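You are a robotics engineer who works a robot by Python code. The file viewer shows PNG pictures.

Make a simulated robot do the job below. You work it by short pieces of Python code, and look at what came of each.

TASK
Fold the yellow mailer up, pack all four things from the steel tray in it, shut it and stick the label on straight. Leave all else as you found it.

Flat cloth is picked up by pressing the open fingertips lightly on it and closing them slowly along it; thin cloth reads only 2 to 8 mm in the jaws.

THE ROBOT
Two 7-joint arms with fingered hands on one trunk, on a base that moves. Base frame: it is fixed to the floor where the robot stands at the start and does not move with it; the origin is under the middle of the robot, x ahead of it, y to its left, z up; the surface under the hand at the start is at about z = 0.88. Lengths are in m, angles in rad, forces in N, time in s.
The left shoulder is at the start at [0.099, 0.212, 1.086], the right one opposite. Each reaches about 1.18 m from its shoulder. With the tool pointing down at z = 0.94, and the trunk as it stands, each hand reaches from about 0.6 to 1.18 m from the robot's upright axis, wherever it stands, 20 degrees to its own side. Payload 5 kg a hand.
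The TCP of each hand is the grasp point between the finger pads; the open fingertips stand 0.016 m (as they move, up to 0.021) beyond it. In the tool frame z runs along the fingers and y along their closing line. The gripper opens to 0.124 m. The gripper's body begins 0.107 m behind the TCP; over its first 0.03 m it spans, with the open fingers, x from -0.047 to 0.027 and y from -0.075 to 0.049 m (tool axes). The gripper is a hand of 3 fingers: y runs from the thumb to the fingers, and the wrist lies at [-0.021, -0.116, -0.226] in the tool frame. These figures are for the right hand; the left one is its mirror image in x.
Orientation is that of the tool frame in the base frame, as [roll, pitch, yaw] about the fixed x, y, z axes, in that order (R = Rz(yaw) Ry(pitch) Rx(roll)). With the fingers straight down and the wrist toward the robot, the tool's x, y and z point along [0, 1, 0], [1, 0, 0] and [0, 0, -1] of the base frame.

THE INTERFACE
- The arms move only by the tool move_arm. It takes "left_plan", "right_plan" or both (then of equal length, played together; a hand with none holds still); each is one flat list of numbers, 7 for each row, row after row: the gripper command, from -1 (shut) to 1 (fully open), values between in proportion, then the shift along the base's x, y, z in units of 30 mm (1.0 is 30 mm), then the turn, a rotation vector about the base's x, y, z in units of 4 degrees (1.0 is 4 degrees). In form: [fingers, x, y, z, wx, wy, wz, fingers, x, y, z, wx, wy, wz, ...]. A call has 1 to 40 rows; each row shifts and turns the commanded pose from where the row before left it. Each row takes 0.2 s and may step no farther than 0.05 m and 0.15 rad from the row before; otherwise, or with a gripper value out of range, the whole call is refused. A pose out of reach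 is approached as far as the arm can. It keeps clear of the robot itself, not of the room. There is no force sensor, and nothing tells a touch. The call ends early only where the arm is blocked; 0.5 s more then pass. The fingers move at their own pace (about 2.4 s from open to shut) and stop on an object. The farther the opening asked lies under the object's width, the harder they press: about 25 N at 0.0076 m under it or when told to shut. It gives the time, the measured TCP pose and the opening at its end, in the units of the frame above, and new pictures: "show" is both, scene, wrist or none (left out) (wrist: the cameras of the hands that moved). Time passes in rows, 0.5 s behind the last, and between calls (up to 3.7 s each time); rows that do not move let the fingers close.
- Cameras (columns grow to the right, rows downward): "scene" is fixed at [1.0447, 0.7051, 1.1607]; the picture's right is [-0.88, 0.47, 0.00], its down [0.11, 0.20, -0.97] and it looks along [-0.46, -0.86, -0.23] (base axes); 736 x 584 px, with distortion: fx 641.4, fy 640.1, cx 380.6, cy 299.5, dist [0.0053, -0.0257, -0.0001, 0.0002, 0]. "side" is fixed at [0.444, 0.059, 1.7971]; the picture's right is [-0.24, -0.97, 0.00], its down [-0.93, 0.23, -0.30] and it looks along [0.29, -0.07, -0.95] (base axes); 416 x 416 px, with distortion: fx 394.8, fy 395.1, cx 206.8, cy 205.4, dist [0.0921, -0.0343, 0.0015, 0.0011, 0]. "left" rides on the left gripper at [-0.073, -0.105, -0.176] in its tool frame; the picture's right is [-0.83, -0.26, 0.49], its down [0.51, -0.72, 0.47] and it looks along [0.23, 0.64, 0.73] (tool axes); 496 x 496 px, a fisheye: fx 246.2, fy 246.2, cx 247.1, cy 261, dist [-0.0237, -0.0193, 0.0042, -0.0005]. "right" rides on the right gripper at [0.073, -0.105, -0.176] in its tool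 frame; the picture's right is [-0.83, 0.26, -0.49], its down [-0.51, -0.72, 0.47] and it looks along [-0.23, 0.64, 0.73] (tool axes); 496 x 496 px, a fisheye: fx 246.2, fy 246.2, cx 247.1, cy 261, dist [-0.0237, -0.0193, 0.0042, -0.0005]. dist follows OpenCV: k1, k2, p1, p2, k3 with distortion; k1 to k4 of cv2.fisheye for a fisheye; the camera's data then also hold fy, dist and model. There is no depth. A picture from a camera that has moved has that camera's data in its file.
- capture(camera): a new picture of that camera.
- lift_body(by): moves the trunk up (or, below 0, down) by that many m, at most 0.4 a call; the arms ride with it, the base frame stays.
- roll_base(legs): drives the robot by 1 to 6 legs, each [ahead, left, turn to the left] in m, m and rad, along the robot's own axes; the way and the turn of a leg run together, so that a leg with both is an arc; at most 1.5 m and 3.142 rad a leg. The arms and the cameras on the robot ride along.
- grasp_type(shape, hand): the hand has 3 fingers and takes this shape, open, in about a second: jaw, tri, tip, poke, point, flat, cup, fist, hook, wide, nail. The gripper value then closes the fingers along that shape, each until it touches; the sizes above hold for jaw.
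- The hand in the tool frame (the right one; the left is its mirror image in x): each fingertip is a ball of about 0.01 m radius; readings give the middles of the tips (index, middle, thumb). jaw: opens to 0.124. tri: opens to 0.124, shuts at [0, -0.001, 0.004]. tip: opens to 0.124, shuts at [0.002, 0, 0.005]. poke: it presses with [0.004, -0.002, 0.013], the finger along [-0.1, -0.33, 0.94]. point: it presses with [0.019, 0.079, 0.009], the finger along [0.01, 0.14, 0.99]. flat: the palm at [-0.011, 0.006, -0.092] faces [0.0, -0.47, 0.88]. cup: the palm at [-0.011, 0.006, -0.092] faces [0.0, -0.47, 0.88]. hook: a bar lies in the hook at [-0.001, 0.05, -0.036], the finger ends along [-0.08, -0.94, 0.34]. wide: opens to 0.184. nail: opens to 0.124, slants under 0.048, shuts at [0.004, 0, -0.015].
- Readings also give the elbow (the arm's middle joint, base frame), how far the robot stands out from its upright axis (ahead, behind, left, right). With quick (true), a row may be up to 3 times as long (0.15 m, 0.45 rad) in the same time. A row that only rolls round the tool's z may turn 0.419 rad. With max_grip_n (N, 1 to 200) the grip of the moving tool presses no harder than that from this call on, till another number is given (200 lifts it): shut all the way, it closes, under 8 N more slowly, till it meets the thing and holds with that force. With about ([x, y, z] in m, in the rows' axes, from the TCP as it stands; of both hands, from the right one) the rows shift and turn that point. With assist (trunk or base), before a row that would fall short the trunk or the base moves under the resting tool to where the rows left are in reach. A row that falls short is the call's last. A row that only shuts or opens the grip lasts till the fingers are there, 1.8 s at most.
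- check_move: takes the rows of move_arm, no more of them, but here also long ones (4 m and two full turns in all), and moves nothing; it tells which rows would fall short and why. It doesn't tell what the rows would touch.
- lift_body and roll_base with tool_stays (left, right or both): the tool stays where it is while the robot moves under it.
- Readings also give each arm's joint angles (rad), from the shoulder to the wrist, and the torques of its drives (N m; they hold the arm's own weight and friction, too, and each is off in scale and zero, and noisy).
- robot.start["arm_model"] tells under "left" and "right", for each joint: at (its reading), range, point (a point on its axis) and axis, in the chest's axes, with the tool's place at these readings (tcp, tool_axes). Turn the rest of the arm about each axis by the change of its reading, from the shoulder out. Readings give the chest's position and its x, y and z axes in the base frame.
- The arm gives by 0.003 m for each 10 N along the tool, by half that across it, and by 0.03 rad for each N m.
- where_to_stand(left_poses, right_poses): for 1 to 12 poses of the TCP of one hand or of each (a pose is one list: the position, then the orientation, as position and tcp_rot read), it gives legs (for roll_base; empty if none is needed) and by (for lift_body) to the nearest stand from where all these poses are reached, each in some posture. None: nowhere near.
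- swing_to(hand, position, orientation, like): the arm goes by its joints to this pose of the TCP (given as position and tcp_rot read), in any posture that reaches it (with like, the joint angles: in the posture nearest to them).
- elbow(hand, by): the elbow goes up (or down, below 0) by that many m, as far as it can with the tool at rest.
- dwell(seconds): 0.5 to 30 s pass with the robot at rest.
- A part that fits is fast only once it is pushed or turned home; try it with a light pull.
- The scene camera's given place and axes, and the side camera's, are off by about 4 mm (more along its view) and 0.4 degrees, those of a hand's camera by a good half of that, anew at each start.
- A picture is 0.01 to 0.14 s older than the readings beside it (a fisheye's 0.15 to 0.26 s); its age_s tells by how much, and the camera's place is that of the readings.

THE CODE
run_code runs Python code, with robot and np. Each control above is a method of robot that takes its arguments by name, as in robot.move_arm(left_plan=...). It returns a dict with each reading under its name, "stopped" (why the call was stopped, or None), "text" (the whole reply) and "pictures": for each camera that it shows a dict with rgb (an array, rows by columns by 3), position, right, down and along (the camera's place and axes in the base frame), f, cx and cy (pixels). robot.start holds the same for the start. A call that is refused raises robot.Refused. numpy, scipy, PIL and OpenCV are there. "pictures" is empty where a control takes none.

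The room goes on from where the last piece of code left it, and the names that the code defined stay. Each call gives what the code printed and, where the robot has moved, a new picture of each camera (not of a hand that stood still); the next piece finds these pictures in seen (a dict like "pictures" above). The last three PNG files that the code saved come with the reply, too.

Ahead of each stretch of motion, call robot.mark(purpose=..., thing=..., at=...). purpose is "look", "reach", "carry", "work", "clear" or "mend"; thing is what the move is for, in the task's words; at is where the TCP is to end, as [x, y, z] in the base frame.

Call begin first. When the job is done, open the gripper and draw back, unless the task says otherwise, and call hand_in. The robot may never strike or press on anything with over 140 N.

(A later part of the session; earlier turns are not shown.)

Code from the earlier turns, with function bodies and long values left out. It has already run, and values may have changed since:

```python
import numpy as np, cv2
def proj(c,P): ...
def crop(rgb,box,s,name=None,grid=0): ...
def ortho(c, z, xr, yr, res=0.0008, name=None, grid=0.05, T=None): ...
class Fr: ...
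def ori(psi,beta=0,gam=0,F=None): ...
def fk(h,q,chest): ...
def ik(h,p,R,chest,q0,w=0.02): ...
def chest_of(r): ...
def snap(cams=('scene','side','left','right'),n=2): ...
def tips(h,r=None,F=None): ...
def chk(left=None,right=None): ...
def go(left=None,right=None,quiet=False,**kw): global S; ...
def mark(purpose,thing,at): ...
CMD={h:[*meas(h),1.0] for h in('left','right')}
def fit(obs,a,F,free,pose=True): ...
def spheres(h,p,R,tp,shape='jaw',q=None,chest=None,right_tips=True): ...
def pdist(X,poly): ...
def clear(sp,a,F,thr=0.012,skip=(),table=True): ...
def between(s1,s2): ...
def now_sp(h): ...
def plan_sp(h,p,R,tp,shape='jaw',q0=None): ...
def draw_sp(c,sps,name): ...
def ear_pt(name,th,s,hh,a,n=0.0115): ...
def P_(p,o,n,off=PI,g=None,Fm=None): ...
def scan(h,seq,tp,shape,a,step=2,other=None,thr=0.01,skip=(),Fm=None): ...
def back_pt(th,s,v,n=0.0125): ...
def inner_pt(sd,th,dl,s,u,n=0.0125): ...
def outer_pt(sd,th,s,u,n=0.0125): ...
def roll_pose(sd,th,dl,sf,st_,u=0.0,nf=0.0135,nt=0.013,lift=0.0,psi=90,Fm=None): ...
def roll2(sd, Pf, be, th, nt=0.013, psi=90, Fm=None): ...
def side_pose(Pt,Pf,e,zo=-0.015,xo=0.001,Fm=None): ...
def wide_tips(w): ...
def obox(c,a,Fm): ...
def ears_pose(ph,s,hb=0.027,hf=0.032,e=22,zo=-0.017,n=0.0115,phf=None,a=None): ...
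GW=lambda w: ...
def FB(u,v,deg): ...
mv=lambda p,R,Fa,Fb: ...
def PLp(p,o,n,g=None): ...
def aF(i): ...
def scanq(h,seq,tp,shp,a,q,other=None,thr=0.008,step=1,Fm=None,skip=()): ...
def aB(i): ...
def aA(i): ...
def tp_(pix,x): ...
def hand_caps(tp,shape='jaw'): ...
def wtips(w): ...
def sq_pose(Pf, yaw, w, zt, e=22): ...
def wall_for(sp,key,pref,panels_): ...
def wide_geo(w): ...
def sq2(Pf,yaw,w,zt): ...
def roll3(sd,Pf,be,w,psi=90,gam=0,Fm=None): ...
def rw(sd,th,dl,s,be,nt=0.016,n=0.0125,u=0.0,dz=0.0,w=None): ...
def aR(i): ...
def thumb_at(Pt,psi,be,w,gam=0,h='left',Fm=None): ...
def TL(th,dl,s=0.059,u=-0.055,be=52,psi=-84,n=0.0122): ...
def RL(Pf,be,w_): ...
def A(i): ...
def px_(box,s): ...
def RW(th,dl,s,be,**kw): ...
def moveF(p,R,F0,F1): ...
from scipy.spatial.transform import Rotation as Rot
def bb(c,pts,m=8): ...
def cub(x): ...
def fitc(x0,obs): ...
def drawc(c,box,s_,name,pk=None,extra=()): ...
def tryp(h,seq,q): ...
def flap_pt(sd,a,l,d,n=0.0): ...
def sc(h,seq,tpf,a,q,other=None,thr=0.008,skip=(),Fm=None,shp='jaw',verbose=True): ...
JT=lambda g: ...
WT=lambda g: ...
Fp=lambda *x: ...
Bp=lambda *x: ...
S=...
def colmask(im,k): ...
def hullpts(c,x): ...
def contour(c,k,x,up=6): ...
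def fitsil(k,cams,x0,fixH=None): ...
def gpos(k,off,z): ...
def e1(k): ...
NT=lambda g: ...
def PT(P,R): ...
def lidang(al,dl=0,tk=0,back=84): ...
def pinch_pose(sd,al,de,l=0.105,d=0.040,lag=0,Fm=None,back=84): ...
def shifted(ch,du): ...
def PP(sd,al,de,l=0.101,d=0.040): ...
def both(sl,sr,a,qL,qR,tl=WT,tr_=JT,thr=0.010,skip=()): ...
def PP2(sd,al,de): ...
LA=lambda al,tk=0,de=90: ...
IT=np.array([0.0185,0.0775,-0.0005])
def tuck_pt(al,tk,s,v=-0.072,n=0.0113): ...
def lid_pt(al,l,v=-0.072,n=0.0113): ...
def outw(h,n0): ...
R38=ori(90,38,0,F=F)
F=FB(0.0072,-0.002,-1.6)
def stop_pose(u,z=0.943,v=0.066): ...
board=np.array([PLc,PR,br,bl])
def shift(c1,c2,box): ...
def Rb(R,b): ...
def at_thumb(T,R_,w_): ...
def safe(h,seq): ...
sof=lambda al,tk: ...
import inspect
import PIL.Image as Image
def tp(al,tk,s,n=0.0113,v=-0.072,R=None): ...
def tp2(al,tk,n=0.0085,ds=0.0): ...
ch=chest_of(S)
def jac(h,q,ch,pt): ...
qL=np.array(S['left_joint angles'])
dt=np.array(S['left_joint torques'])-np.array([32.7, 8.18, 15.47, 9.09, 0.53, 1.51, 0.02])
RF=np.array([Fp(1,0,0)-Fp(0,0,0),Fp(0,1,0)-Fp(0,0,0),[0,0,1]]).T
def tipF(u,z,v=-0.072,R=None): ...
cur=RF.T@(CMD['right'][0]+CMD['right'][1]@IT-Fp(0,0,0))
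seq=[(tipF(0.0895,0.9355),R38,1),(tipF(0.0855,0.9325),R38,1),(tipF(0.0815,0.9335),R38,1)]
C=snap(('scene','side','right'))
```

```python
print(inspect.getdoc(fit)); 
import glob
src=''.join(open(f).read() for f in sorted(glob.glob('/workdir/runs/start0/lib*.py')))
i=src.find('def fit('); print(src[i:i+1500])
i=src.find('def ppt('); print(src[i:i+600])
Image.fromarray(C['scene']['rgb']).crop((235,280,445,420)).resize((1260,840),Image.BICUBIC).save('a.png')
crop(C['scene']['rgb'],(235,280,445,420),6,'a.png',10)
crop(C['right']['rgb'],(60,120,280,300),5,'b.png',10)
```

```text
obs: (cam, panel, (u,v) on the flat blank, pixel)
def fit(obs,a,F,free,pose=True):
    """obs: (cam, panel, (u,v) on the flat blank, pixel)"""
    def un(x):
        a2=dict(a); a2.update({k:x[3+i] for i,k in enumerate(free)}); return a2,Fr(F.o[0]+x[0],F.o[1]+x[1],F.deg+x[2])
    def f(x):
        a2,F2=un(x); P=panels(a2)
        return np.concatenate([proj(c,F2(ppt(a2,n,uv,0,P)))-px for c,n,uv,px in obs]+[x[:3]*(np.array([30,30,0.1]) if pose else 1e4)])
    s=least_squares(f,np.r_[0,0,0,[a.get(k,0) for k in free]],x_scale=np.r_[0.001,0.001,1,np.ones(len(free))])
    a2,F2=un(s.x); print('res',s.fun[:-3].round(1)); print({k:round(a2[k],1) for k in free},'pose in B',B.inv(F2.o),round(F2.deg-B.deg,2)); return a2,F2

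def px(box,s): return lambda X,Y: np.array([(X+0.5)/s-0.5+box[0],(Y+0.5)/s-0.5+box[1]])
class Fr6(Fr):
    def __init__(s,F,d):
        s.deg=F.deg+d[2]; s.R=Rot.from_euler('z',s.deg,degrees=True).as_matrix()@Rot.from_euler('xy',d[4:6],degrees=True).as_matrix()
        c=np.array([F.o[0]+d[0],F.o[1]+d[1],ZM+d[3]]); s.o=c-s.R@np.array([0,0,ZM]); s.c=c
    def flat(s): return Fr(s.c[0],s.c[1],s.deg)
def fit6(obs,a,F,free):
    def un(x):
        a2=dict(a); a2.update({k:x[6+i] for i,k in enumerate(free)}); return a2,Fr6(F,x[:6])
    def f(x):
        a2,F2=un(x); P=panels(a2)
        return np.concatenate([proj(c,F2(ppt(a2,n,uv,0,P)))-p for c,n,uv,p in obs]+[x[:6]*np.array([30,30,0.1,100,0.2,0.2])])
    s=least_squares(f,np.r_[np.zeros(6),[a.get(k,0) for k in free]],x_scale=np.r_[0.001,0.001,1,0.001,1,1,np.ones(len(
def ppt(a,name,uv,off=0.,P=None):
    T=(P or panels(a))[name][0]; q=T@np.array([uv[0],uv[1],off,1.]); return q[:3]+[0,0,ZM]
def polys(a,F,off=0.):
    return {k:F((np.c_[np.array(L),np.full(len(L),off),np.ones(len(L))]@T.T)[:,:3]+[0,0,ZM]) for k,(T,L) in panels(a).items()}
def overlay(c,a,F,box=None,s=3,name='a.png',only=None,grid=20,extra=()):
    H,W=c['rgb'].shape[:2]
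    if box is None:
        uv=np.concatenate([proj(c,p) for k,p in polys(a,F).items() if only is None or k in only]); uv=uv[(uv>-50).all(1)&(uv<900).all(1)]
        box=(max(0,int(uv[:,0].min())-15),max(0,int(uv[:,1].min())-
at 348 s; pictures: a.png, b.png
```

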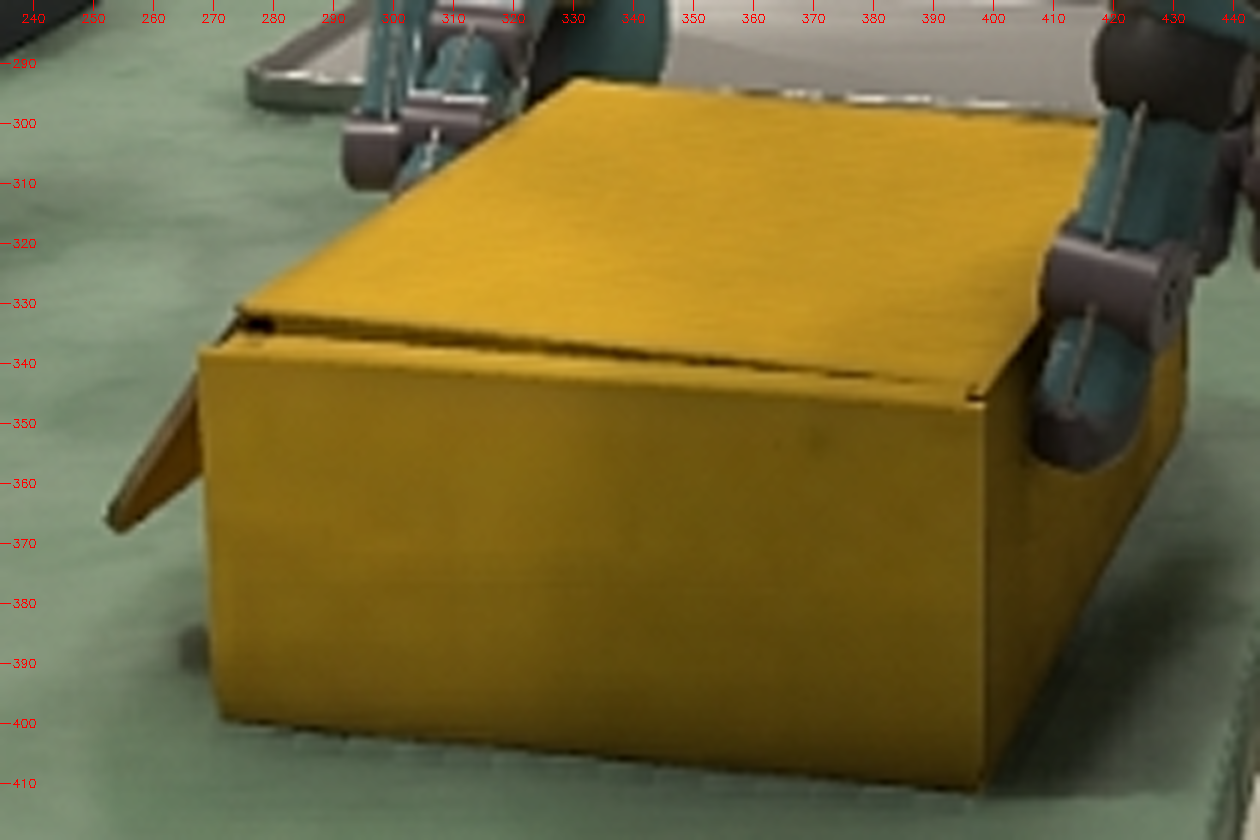

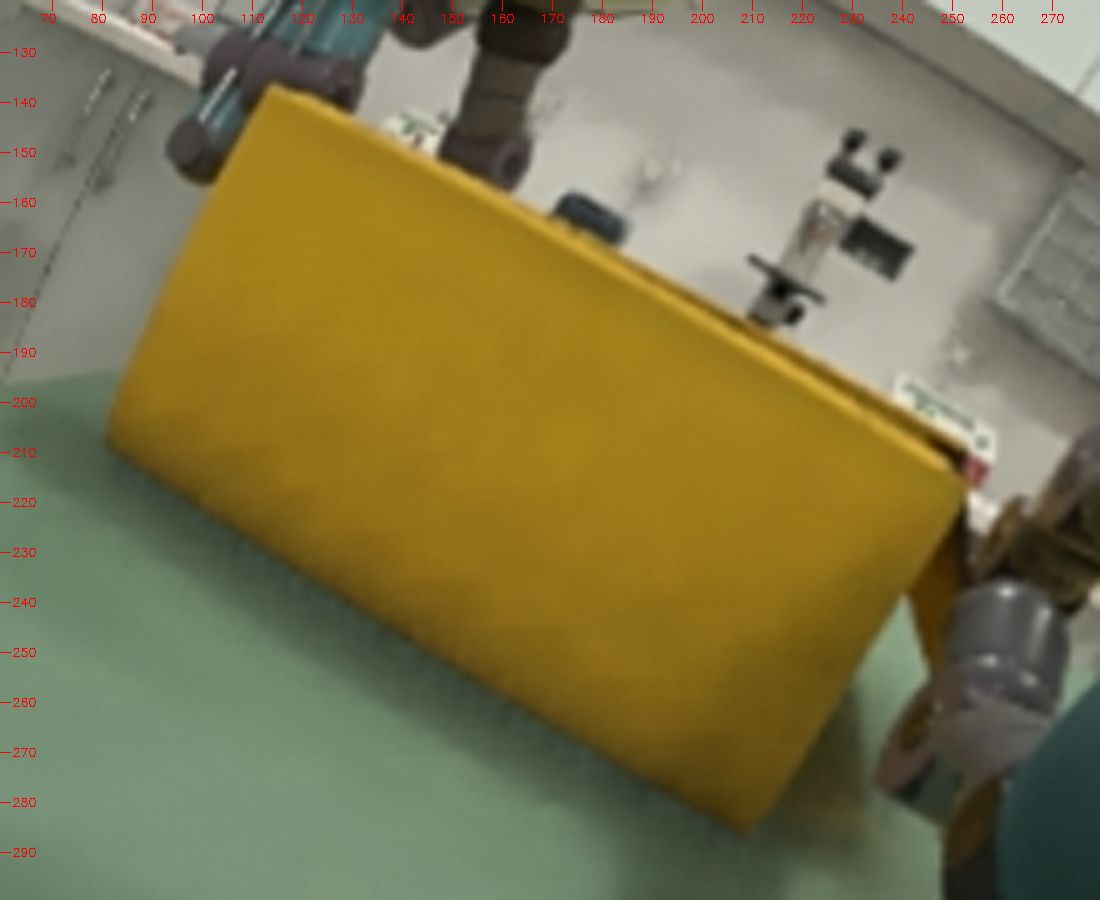

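```python
from scipy.optimize import least_squares
def boxfit(obs,x0=(0,0,0,1,60),Fb=None,show=True):
    Fb=Fb or F
    def FF(x): 
        o=Fb([x[0],x[1],0]) ; return Fr(o[0],o[1],Fb.deg+x[2])
    def pt(x,k):
        if k[0]=='b': return np.array(k[1:],float)
        if k[0]=='t': return tuck_pt(x[3],x[4],k[1],k[2],0.0)
    def f(x):
        F2=FF(x); return np.concatenate([proj(c,F2(pt(x,k)))-np.array(p) for c,k,p in obs])
    s=least_squares(f,x0,x_scale=[.001,.001,1,1,1])
    if show: print(s.x.round(4), s.fun.round(1))
    return s.x,FF(s.x)
sC=C['scene']; rC=C['right']
obs=[(sC,('b',0.074,0.1135,0.878),(271,399.3)),(sC,('b',-0.074,0.1135,0.878),(398.3,411.3)),(sC,('b',0.074,0.1135,0.955),(267.5,338.3)),(sC,('b',-0.074,0.1135,0.955),(398.3,346.5)),
(sC,('b',-0.074,-0.1135,0.878),(432,350)),
(rC,('b',0.074,-0.1135,0.878),(209,286.5)),(rC,('b',-0.074,-0.1135,0.878),(80.5,208)),(rC,('b',0.074,-0.1135,0.955),(253,217)),(rC,('b',-0.074,-0.1135,0.955),(113.5,137)),
(sC,('t',0,0.099),(274.3,331.3)),(sC,('t',0,-0.099),(330,293.3)),(sC,('t',0.067,0.08),(254,367.5))]
x,F2=boxfit(obs)
tp_=F2.inv(F(tips('right',F=F)[0])); print(tp_)
def sn(p,al,tk):
    c=tuck_pt(al,tk,0,0,0); t=tuck_pt(al,tk,1,0,0)-c; n=tuck_pt(al,tk,0,0,1)-c
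    return (p-c)@t,(p-c)@n
print(sn(tp_,x[3],x[4]))
```

```text
[-0.0053 -0.0038 -1.2474  0.787  55.4102] [ 0.7  1.3 -1.4  1.3  1.5 -1.5 -1.  -0.5 -2.   1.3 -1.2  0.8 -0.8  1.2  0.4 -2.3  1.9 -1.1  1.7 -0.7 -0.6  0.6 -0.2  0.2]
[ 0.095  -0.0702  0.9377]
(np.float64(0.030549098766424854), np.float64(0.007185901754389735))
at 348 s; pictures: none, as the robot has not moved
```

```python
sp=now_sp('right'); 
A=sp[0]; i=np.argsort(A[:,2]-A[:,3])[:6]
print(type(sp),len(sp)); 
for k in i: print(np.round(F.inv(A[k,:3]),4),A[k,3], sp[1][k] if len(sp)>1 else '')
seq=[(tipF(0.0875,0.9235),R38,1),(tipF(0.0893,0.9165),R38,1),(tipF(0.0843,0.9195),R38,1)]
r=chk(right=seq)
```

```text
<class 'tuple'> 2
[ 0.1184 -0.1717  0.9218] 0.011 mid2
[ 0.1184 -0.1717  0.9218] 0.01 mid3
[ 0.1186 -0.1666  0.9242] 0.011 mid2
[ 0.1182 -0.1756  0.9253] 0.01 mid3
[ 0.1189 -0.1615  0.9267] 0.011 mid2
[ 0.1191 -0.1564  0.9291] 0.011 mid2
check: every row is in reach
right fingertips at the last pose, as now bent (base frame): [[0.723, -0.117, 0.921], [0.676, -0.223, 0.92], [0.685, -0.154, 0.92]]
at 348 s; pictures: scene, side
```

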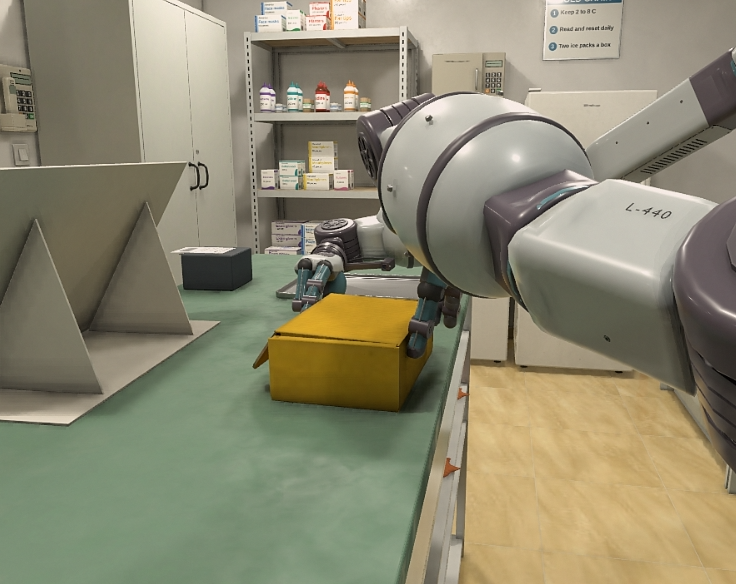

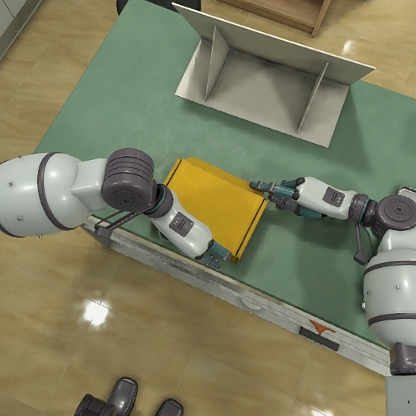

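```python
mark('work','yellow mailer: tuck of the lid',seq[-1][0])
go(right=seq)
def state(show=True):
    global C
    print('R',tips('right',F=F)[0],'L',tips('left',F=F)[1:].ravel(), S['left_joint torques'])
    C=snap(('scene','side','right'))
    ortho(C['side'],0.955,(-0.12,0.18),(-0.16,0.16),0.0004,'b.png',0.02,T=F)
    crop(C['scene']['rgb'],(235,240,445,420),6,'a.png',10)
    crop(C['right']['rgb'],(60,100,320,320),4,'c.png',10)
state()
```

```text
t 348.7
right tcp [ 0.1109 -0.1394  0.8785] err mm [ 3.8 -2.1  7.1] rot [ 1.8  1.6 -1.5] w 0.0002 point
   tips [[0.0951, -0.0757, 0.935], [0.124, -0.1907, 0.9253], [0.0889, -0.1321, 0.9273]] tool [[0.0199, 0.0843, -0.0027], [-0.0138, -0.0088, -0.0687], [0.0236, 0.0358, -0.0329]]
   q [1.124, 0.634, -1.016, 1.019, 2.456, -1.204, -1.693] tq [30.23, 8.23, 6.32, 11.87, -2.25, -3.98, -0.81]
R [ 0.0899 -0.0712  0.935 ] L [-0.0899 -0.0776  0.9394 -0.0888  0.0658  0.9398] [38.85, 8.0, 20.0, 4.78, -2.16, 3.33, 0.09]
at 349 s; pictures: scene, right, side, b.png, a.png, c.png
```

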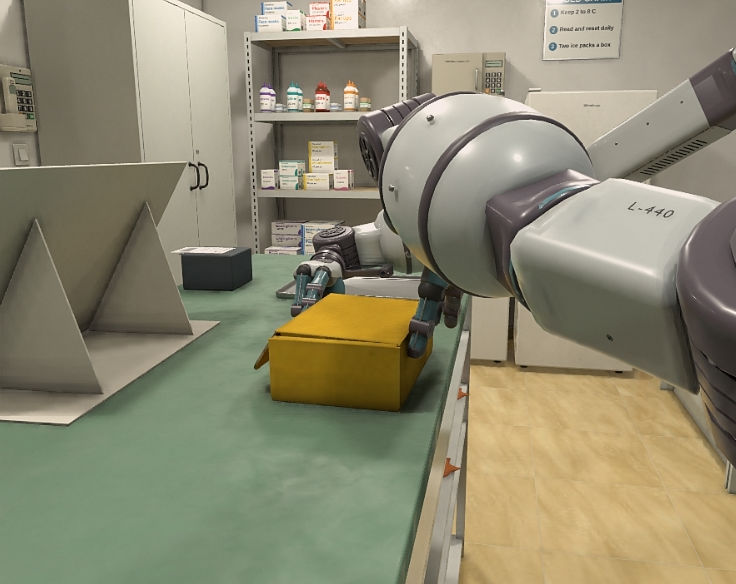

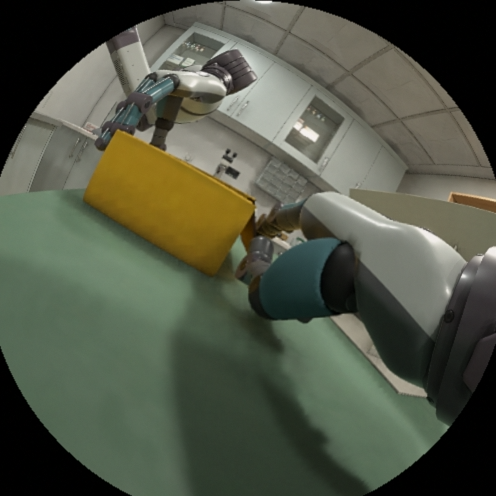

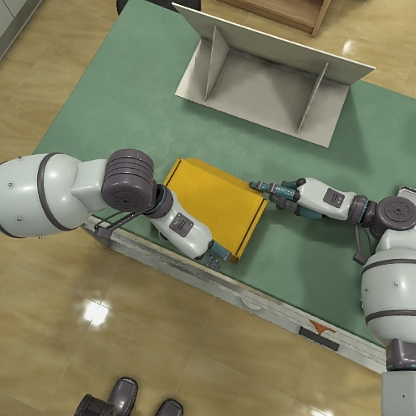

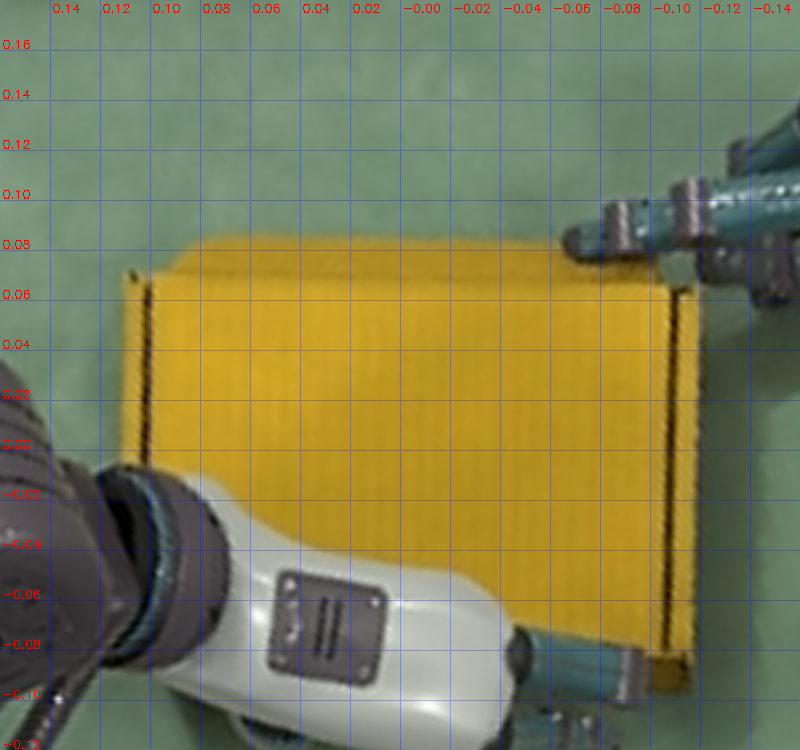

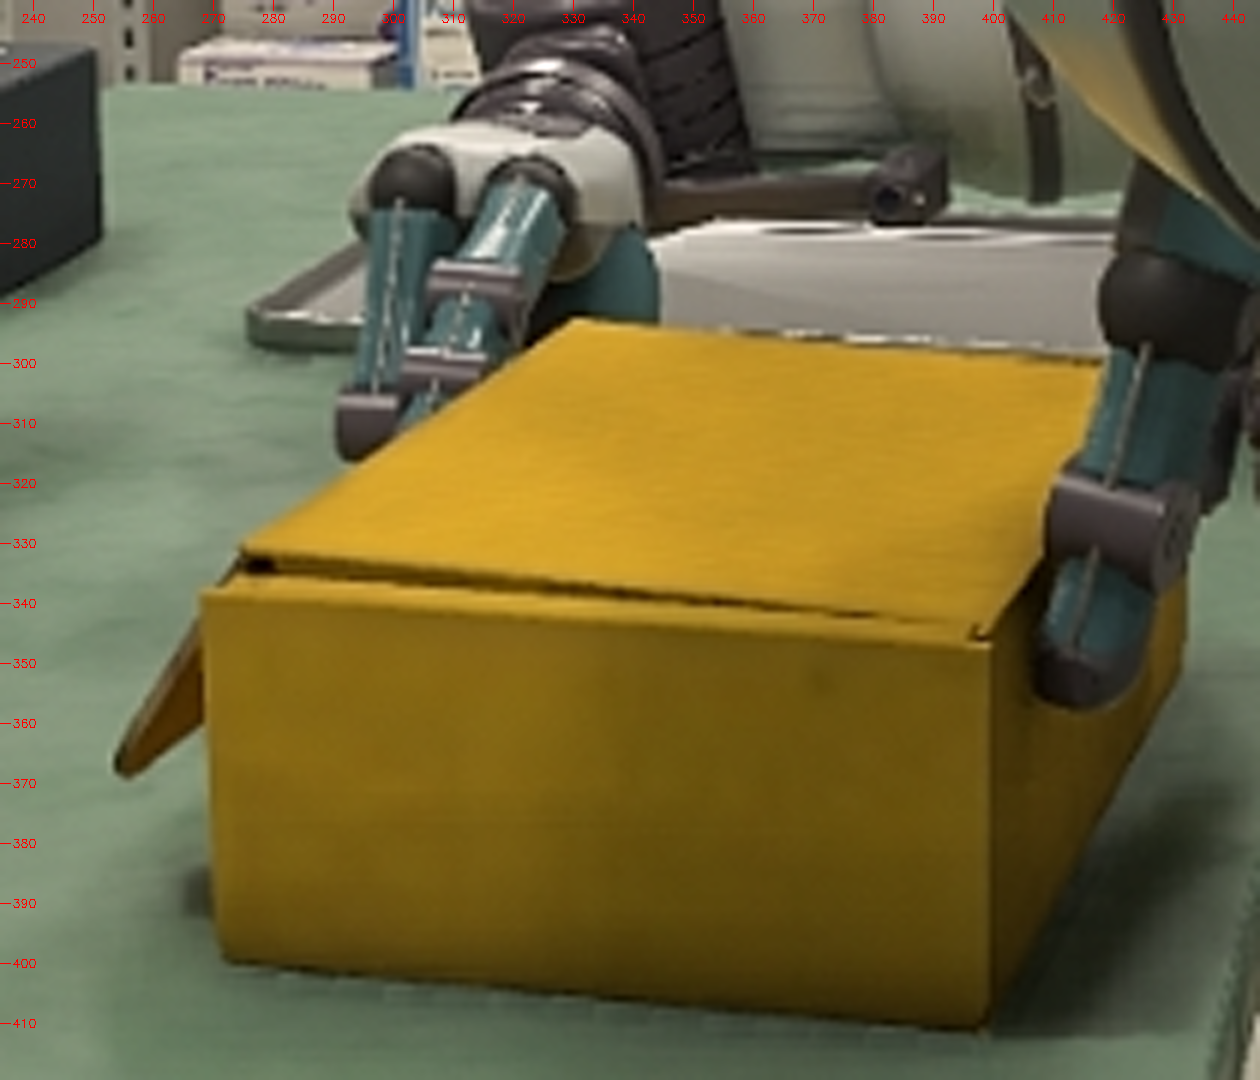

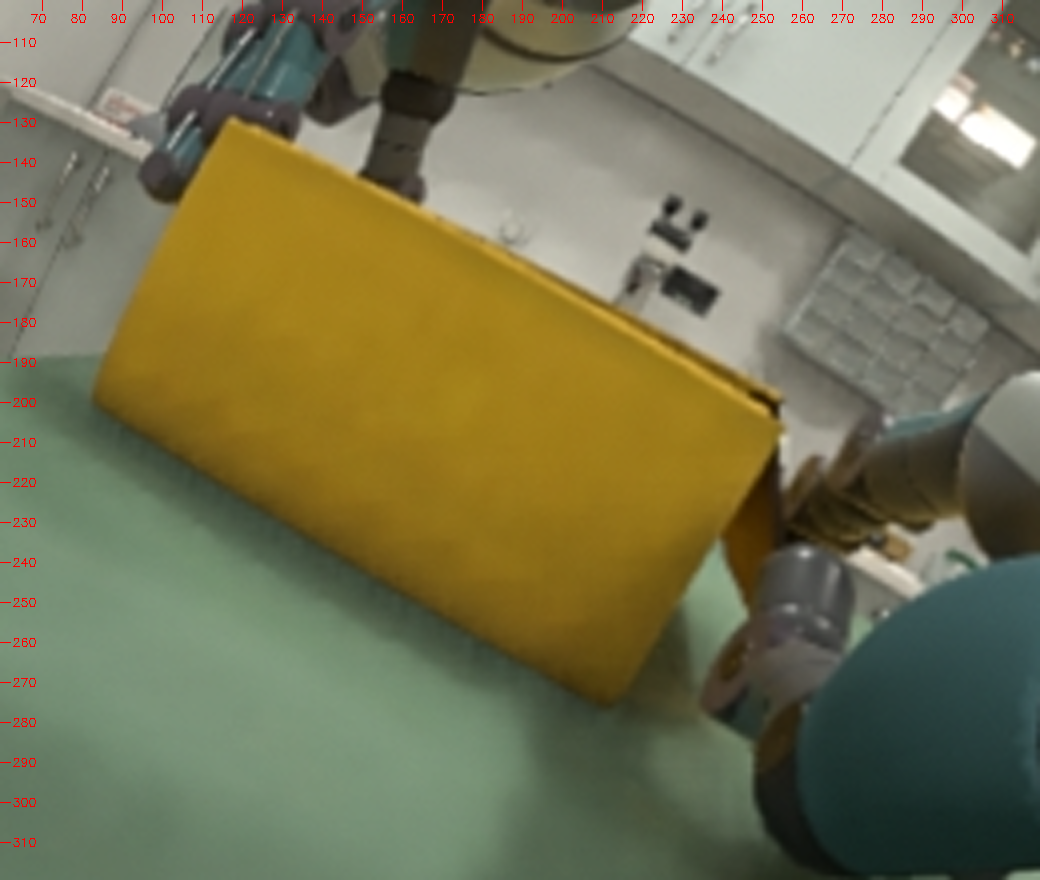

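```python
ch=chest_of(S)
st=[([1.258,0.726,-1.101,1.187,2.489,-1.152,-1.573],[44.49,11.65,16.7,7.76,1.22,-0.63,0.0]),
([1.183,0.586,-1.028,0.929,2.435,-1.255,-1.707],[39.8,11.55,11.0,7.19,-0.4,-1.54,-0.24]),
([1.15,0.641,-1.019,1.045,2.421,-1.199,-1.663],[41.36,10.42,13.56,10.81,1.07,-3.09,-0.18]),
([1.124,0.656,-1.009,1.075,2.423,-1.178,-1.658],[37.04,10.99,11.47,12.68,0.61,-4.63,-0.26]),
([1.124,0.634,-1.016,1.019,2.456,-1.204,-1.693],[30.23,8.23,6.32,11.87,-2.25,-3.98,-0.81])]
W=np.array([0.3,0.3,0.5,0.5,1,1,1])
for q,t in st[1:]:
    J=jac('right',np.array(q),ch,IT); d=np.array(t)-np.array(st[0][1])
    f=np.linalg.lstsq(J.T*W[:,None],d*W,rcond=None)[0]
    print((RF.T@f).round(1),(J.T@f-d).round(2))
J=jac('left',np.array(S['left_joint angles']),ch,np.array([0.013,0.05,0.005]))
for t in ([37.58,9.02,19.52,6.59,-1.0,2.5,0.13],[38.82,8.98,19.73,4.96,-1.88,3.27,0.17],S['left_joint torques']):
    d=np.array(t)-np.array([32.7, 8.18, 15.47, 9.09, 0.53, 1.51, 0.02]); f=np.linalg.lstsq(J.T*W[:,None],d*W,rcond=None)[0]; print('L',(RF.T@f).round(1),(J.T@f-d).round(2))
```

```text
[-4.4  0.6 -6.1] [-1.54 -0.47  1.37  0.21 -0.29 -0.04 -0.07]
[-8.8  0.8  0.1] [-0.28 -0.58  0.4  -0.24 -0.09 -0.1   0.02]
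[-14.7   0.3  -0.8] [ 0.97 -1.38  0.14 -0.85 -0.14 -0.29 -0.06]
[-14.9   5.  -10.4] [ 0.77 -1.62 -0.07 -1.23  0.05 -0.32  0.15]
L [7.1 1.3 2.7] [-0.61  0.78  0.03  0.25 -0.02  0.17 -0.16]
L [11.2 -0.7  0.6] [-1.28  0.56  0.32  0.26 -0.04  0.13 -0.23]
L [12.1 -1.4  0.2] [-1.19  1.27  0.15  0.18  0.08  0.29 -0.15]
at 349 s; pictures: none, as the robot has not moved
```

```python
seq=[(tipF(0.0878,0.931),R38,1),(tipF(0.0878,0.941),R38,1),(tipF(0.0870,0.950),R38,1),(tipF(0.0858,0.957),R38,1)]
mark('work','yellow mailer: tuck of the lid',seq[-1][0])
go(right=seq)
state()
def forces():
    ch=chest_of(S)
    J=jac('right',np.array(S['right_joint angles']),ch,IT); d=np.array(S['right_joint torques'])-np.array(st[0][1])
    f=np.linalg.lstsq(J.T*W[:,None],d*W,rcond=None)[0]
    J=jac('left',np.array(S['left_joint angles']),ch,np.array([0.013,0.05,0.005]))
    d=np.array(S['left_joint torques'])-np.array([32.7, 8.18, 15.47, 9.09, 0.53, 1.51, 0.02]); g=np.linalg.lstsq(J.T*W[:,None],d*W,rcond=None)[0]
    print('F right',(RF.T@f).round(1),'left',(RF.T@g).round(1))
forces()
```

```text
t 350.0
right tcp [ 0.1107 -0.1393  0.9092] err mm [ 2.1 -2.   0.3] rot [ 0.1  0.5 -0.8] w 0.1191 point
   tips [[0.0932, -0.0821, 0.9516], [0.1236, -0.189, 0.9577], [0.0878, -0.1308, 0.9574]] tool [[0.0195, 0.0707, 0.0017], [-0.0138, -0.0088, -0.0687], [0.0236, 0.0358, -0.0329]]
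   q [1.147, 0.668, -1.011, 1.103, 2.416, -1.182, -1.632] tq [41.59, 10.41, 14.98, 10.98, 1.09, -2.5, -0.17]
R [ 0.0882 -0.0777  0.9516] L [-0.0864 -0.0774  0.9381 -0.0848  0.0664  0.9394] [36.51, 9.47, 18.37, 6.43, -0.89, 2.4, 0.39]
F right [-6.9  1.2  0.4] left [6.5 0.9 1. ]
at 351 s; pictures: scene, right, left, side, b.png, a.png, c.png
```

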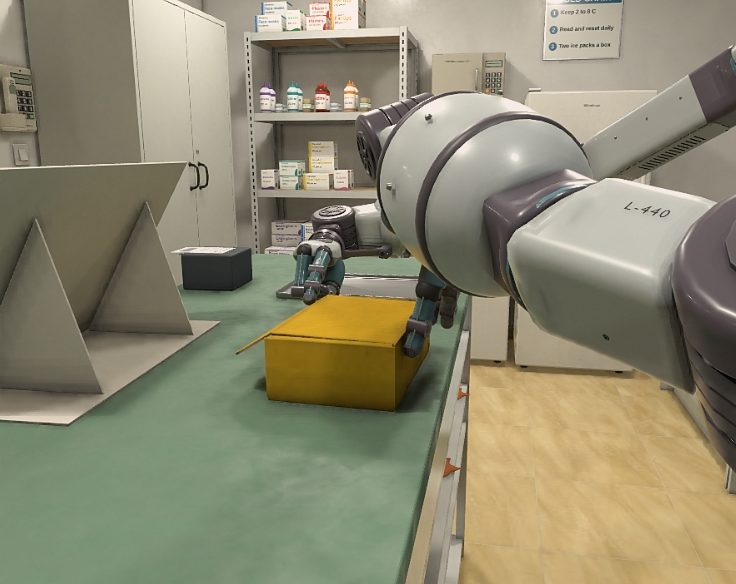

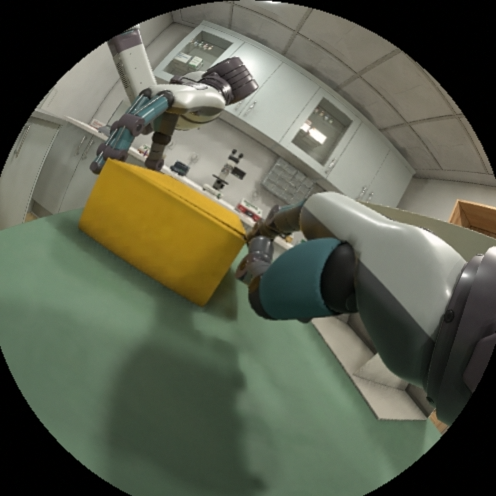

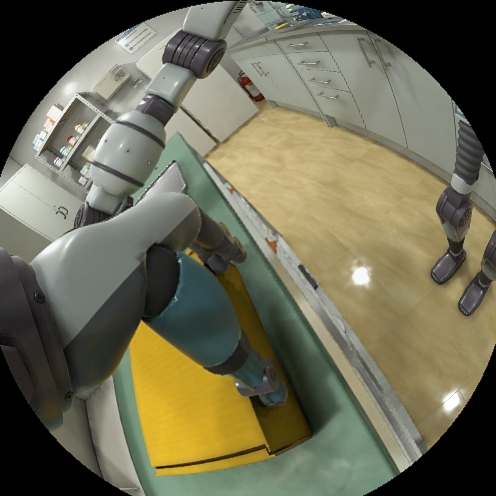

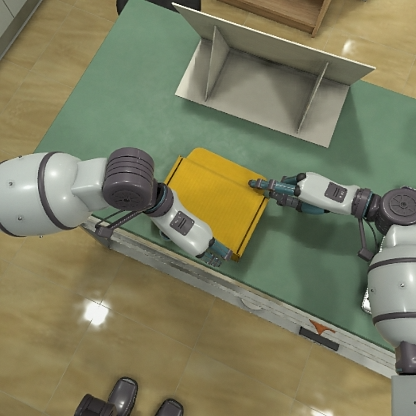

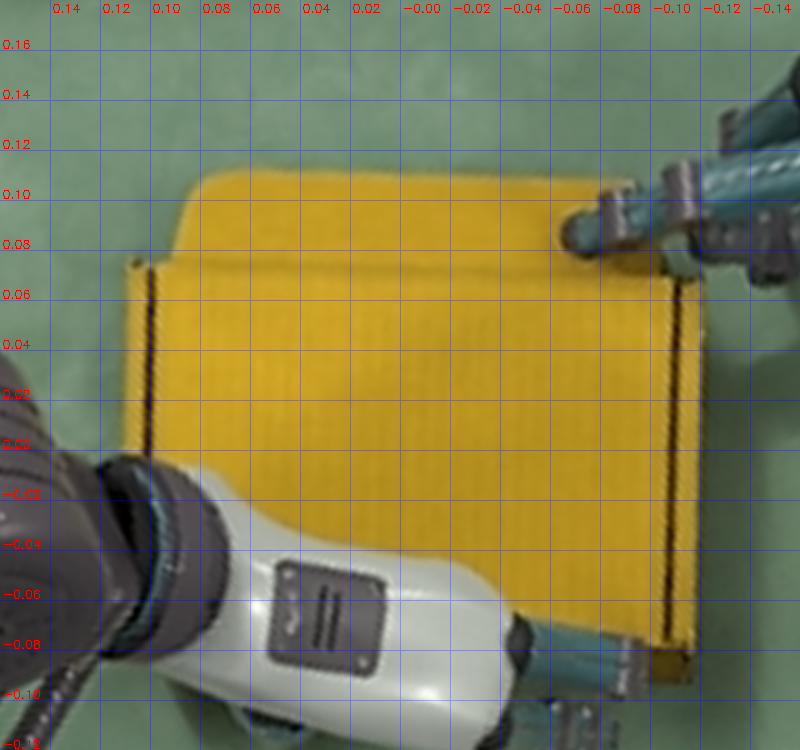

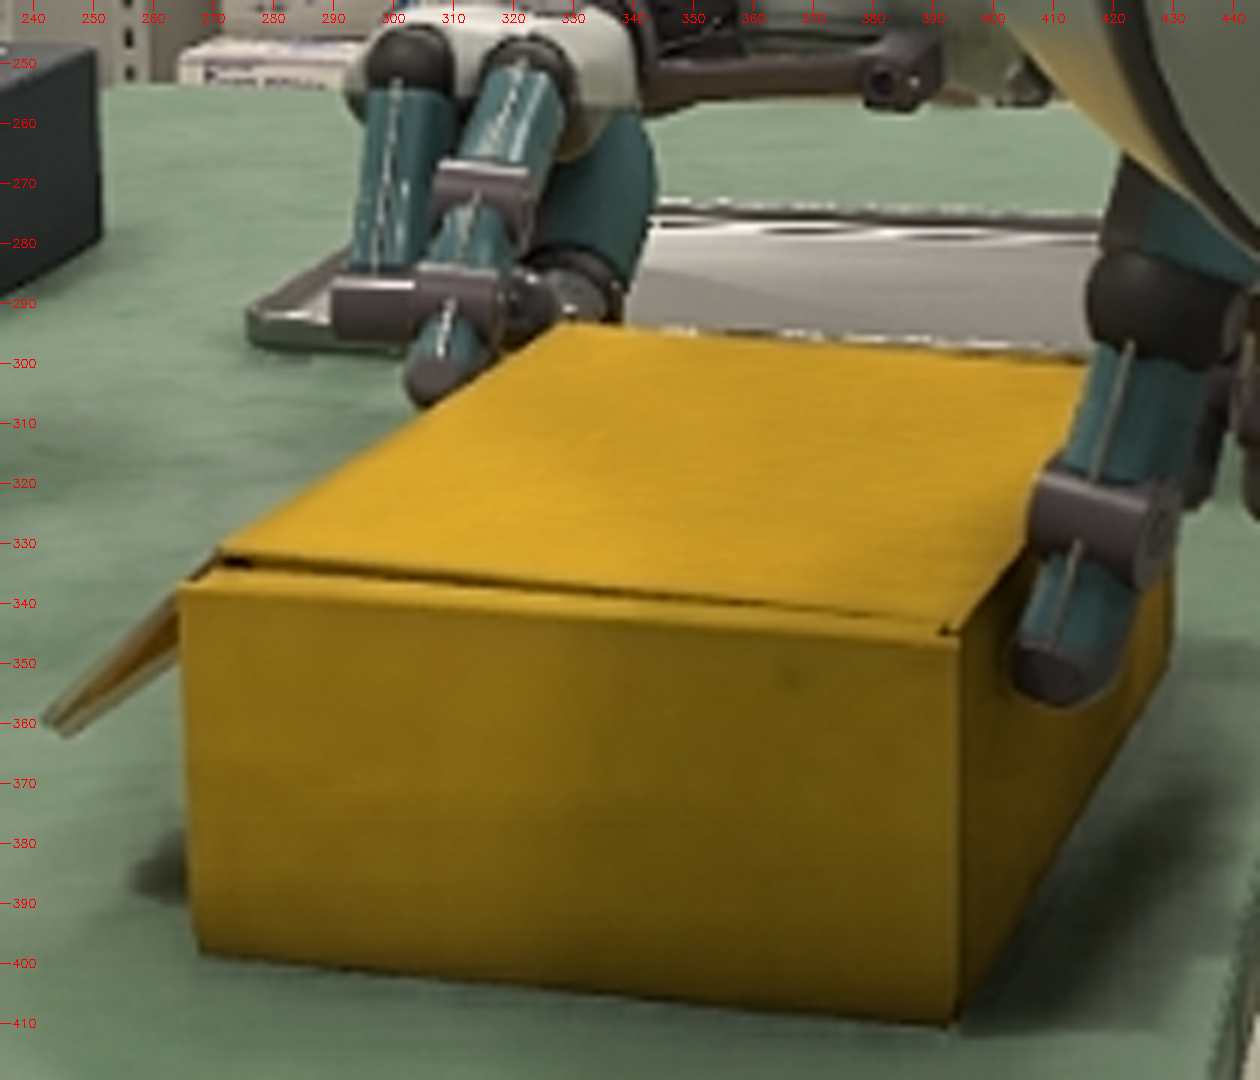

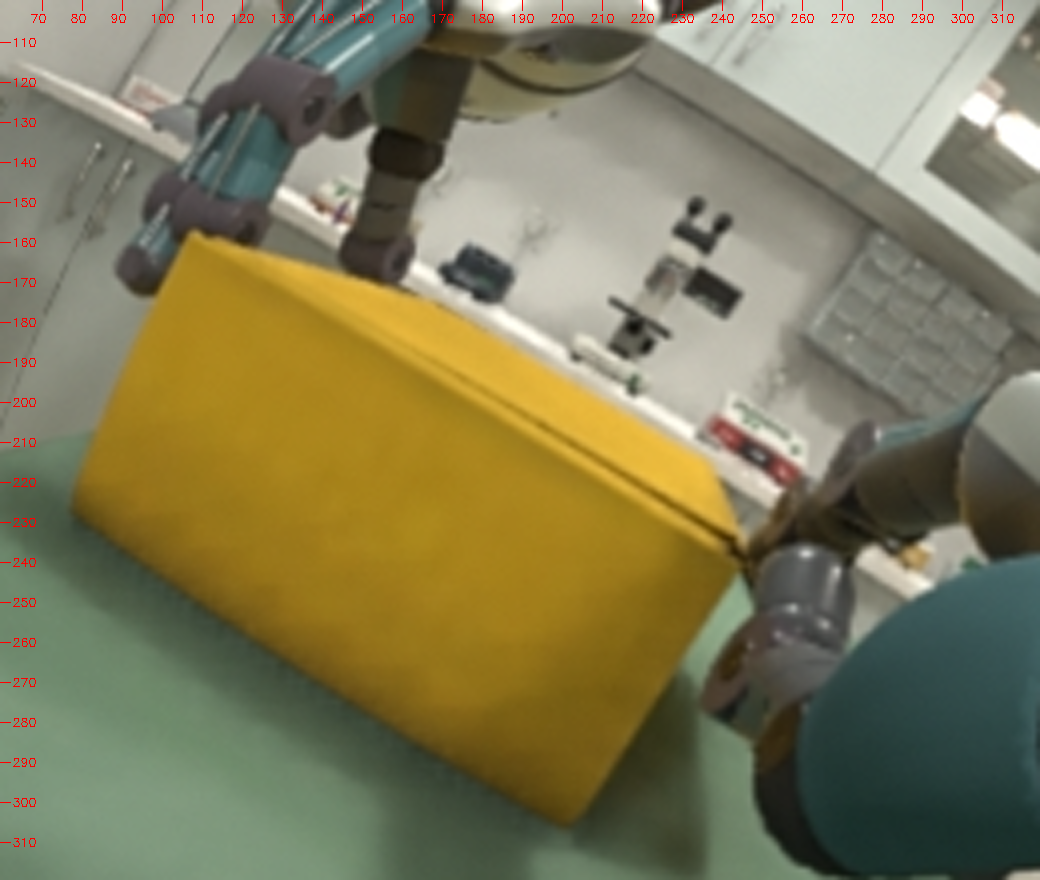

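```python
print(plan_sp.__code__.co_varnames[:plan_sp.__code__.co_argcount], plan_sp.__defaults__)
i=src.find('def plan_sp('); print(src[i:i+700] if i>0 else 'not in lib')
for be in (38,34,30):
  for ga in (0,15,25):
    R=ori(90,be,ga,F); p=tipF(0.138,0.921,-0.066,R)
    q=ik('right',p,R,chest_of(S),np.array(S['right_joint angles']))
    A0_=now_sp('right'); 
    # hand spheres in the tool frame
    Rn=Rot.from_euler('xyz',S['right_tcp_rot']).as_matrix(); pn=np.array(S['right_position'])
    idx=[k for k,n in enumerate(A0_[1]) if not any(w in n for w in ('fore','upper','elb','bulge'))]
    L=(A0_[0][idx,:3]-pn)@Rn; Wd=L@R.T+p; zz=Wd[:,2]-A0_[0][idx,3]; k=np.argmin(zz)
    print(be,ga,round(zz[k]-0.878,4),A0_[1][idx[k]], np.round(q[0] if isinstance(q,tuple) else q,2), np.round((pdist(Wd,board)-A0_[0][idx,3]).min(),3))
print(set(A0_[1]))
```

```text
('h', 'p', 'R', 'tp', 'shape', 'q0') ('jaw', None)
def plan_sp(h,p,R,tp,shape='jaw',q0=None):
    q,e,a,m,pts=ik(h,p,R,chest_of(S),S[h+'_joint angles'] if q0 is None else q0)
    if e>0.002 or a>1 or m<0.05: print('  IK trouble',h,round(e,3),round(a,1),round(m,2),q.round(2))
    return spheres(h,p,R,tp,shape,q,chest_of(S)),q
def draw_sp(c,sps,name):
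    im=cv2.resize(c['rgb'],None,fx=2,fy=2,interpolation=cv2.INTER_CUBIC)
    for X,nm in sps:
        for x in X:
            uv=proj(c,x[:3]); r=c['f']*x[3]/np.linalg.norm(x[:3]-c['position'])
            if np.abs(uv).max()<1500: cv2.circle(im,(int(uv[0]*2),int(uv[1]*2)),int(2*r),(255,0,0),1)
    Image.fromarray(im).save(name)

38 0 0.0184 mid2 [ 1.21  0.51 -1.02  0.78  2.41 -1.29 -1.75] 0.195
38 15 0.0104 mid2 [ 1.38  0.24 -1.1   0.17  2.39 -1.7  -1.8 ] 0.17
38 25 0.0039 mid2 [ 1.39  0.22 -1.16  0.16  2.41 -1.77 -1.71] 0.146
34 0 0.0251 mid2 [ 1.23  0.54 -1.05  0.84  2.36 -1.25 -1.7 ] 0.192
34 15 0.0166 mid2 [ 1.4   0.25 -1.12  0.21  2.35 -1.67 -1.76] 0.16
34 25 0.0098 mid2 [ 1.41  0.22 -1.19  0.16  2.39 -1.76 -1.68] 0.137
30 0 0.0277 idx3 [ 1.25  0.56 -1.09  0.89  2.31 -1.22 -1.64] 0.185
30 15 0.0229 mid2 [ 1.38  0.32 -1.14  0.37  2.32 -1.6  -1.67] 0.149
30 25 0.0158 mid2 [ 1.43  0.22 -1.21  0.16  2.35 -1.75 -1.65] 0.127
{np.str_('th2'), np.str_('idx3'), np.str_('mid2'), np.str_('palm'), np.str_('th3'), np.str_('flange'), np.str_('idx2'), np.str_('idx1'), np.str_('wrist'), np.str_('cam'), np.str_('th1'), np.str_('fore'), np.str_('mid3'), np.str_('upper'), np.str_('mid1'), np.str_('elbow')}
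at 351 s; pictures: none, as the robot has not moved
```

```python
R34=ori(90,34,0,F)
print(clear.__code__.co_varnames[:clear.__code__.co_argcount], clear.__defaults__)
R36=ori(90,36,0,F)
seq=[(tipF(0.099,0.965,-0.072,R38),R38,1),(tipF(0.128,0.956,-0.069,R36),R36,1),(tipF(0.149,0.938,-0.066,R34),R34,1)]
r=chk(right=seq)
mark('mend','yellow mailer: free edge of the tuck',seq[-1][0])
go(right=seq)
state(); forces()
```

```text
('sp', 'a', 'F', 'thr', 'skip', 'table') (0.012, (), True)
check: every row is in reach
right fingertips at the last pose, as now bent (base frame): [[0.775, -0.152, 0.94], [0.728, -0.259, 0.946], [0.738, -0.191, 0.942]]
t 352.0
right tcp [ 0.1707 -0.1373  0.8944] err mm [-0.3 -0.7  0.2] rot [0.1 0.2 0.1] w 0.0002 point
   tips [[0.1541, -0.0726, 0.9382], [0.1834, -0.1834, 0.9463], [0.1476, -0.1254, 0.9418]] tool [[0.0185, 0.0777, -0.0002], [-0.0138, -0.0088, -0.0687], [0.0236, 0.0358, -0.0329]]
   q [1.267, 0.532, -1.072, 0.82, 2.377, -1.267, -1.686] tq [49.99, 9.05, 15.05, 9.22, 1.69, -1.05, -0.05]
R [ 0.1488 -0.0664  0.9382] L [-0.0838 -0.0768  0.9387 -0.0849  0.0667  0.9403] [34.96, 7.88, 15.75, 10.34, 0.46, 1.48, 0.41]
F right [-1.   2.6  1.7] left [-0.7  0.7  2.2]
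at 352 s; pictures: scene, right, left, side, b.png, a.png, c.png
```

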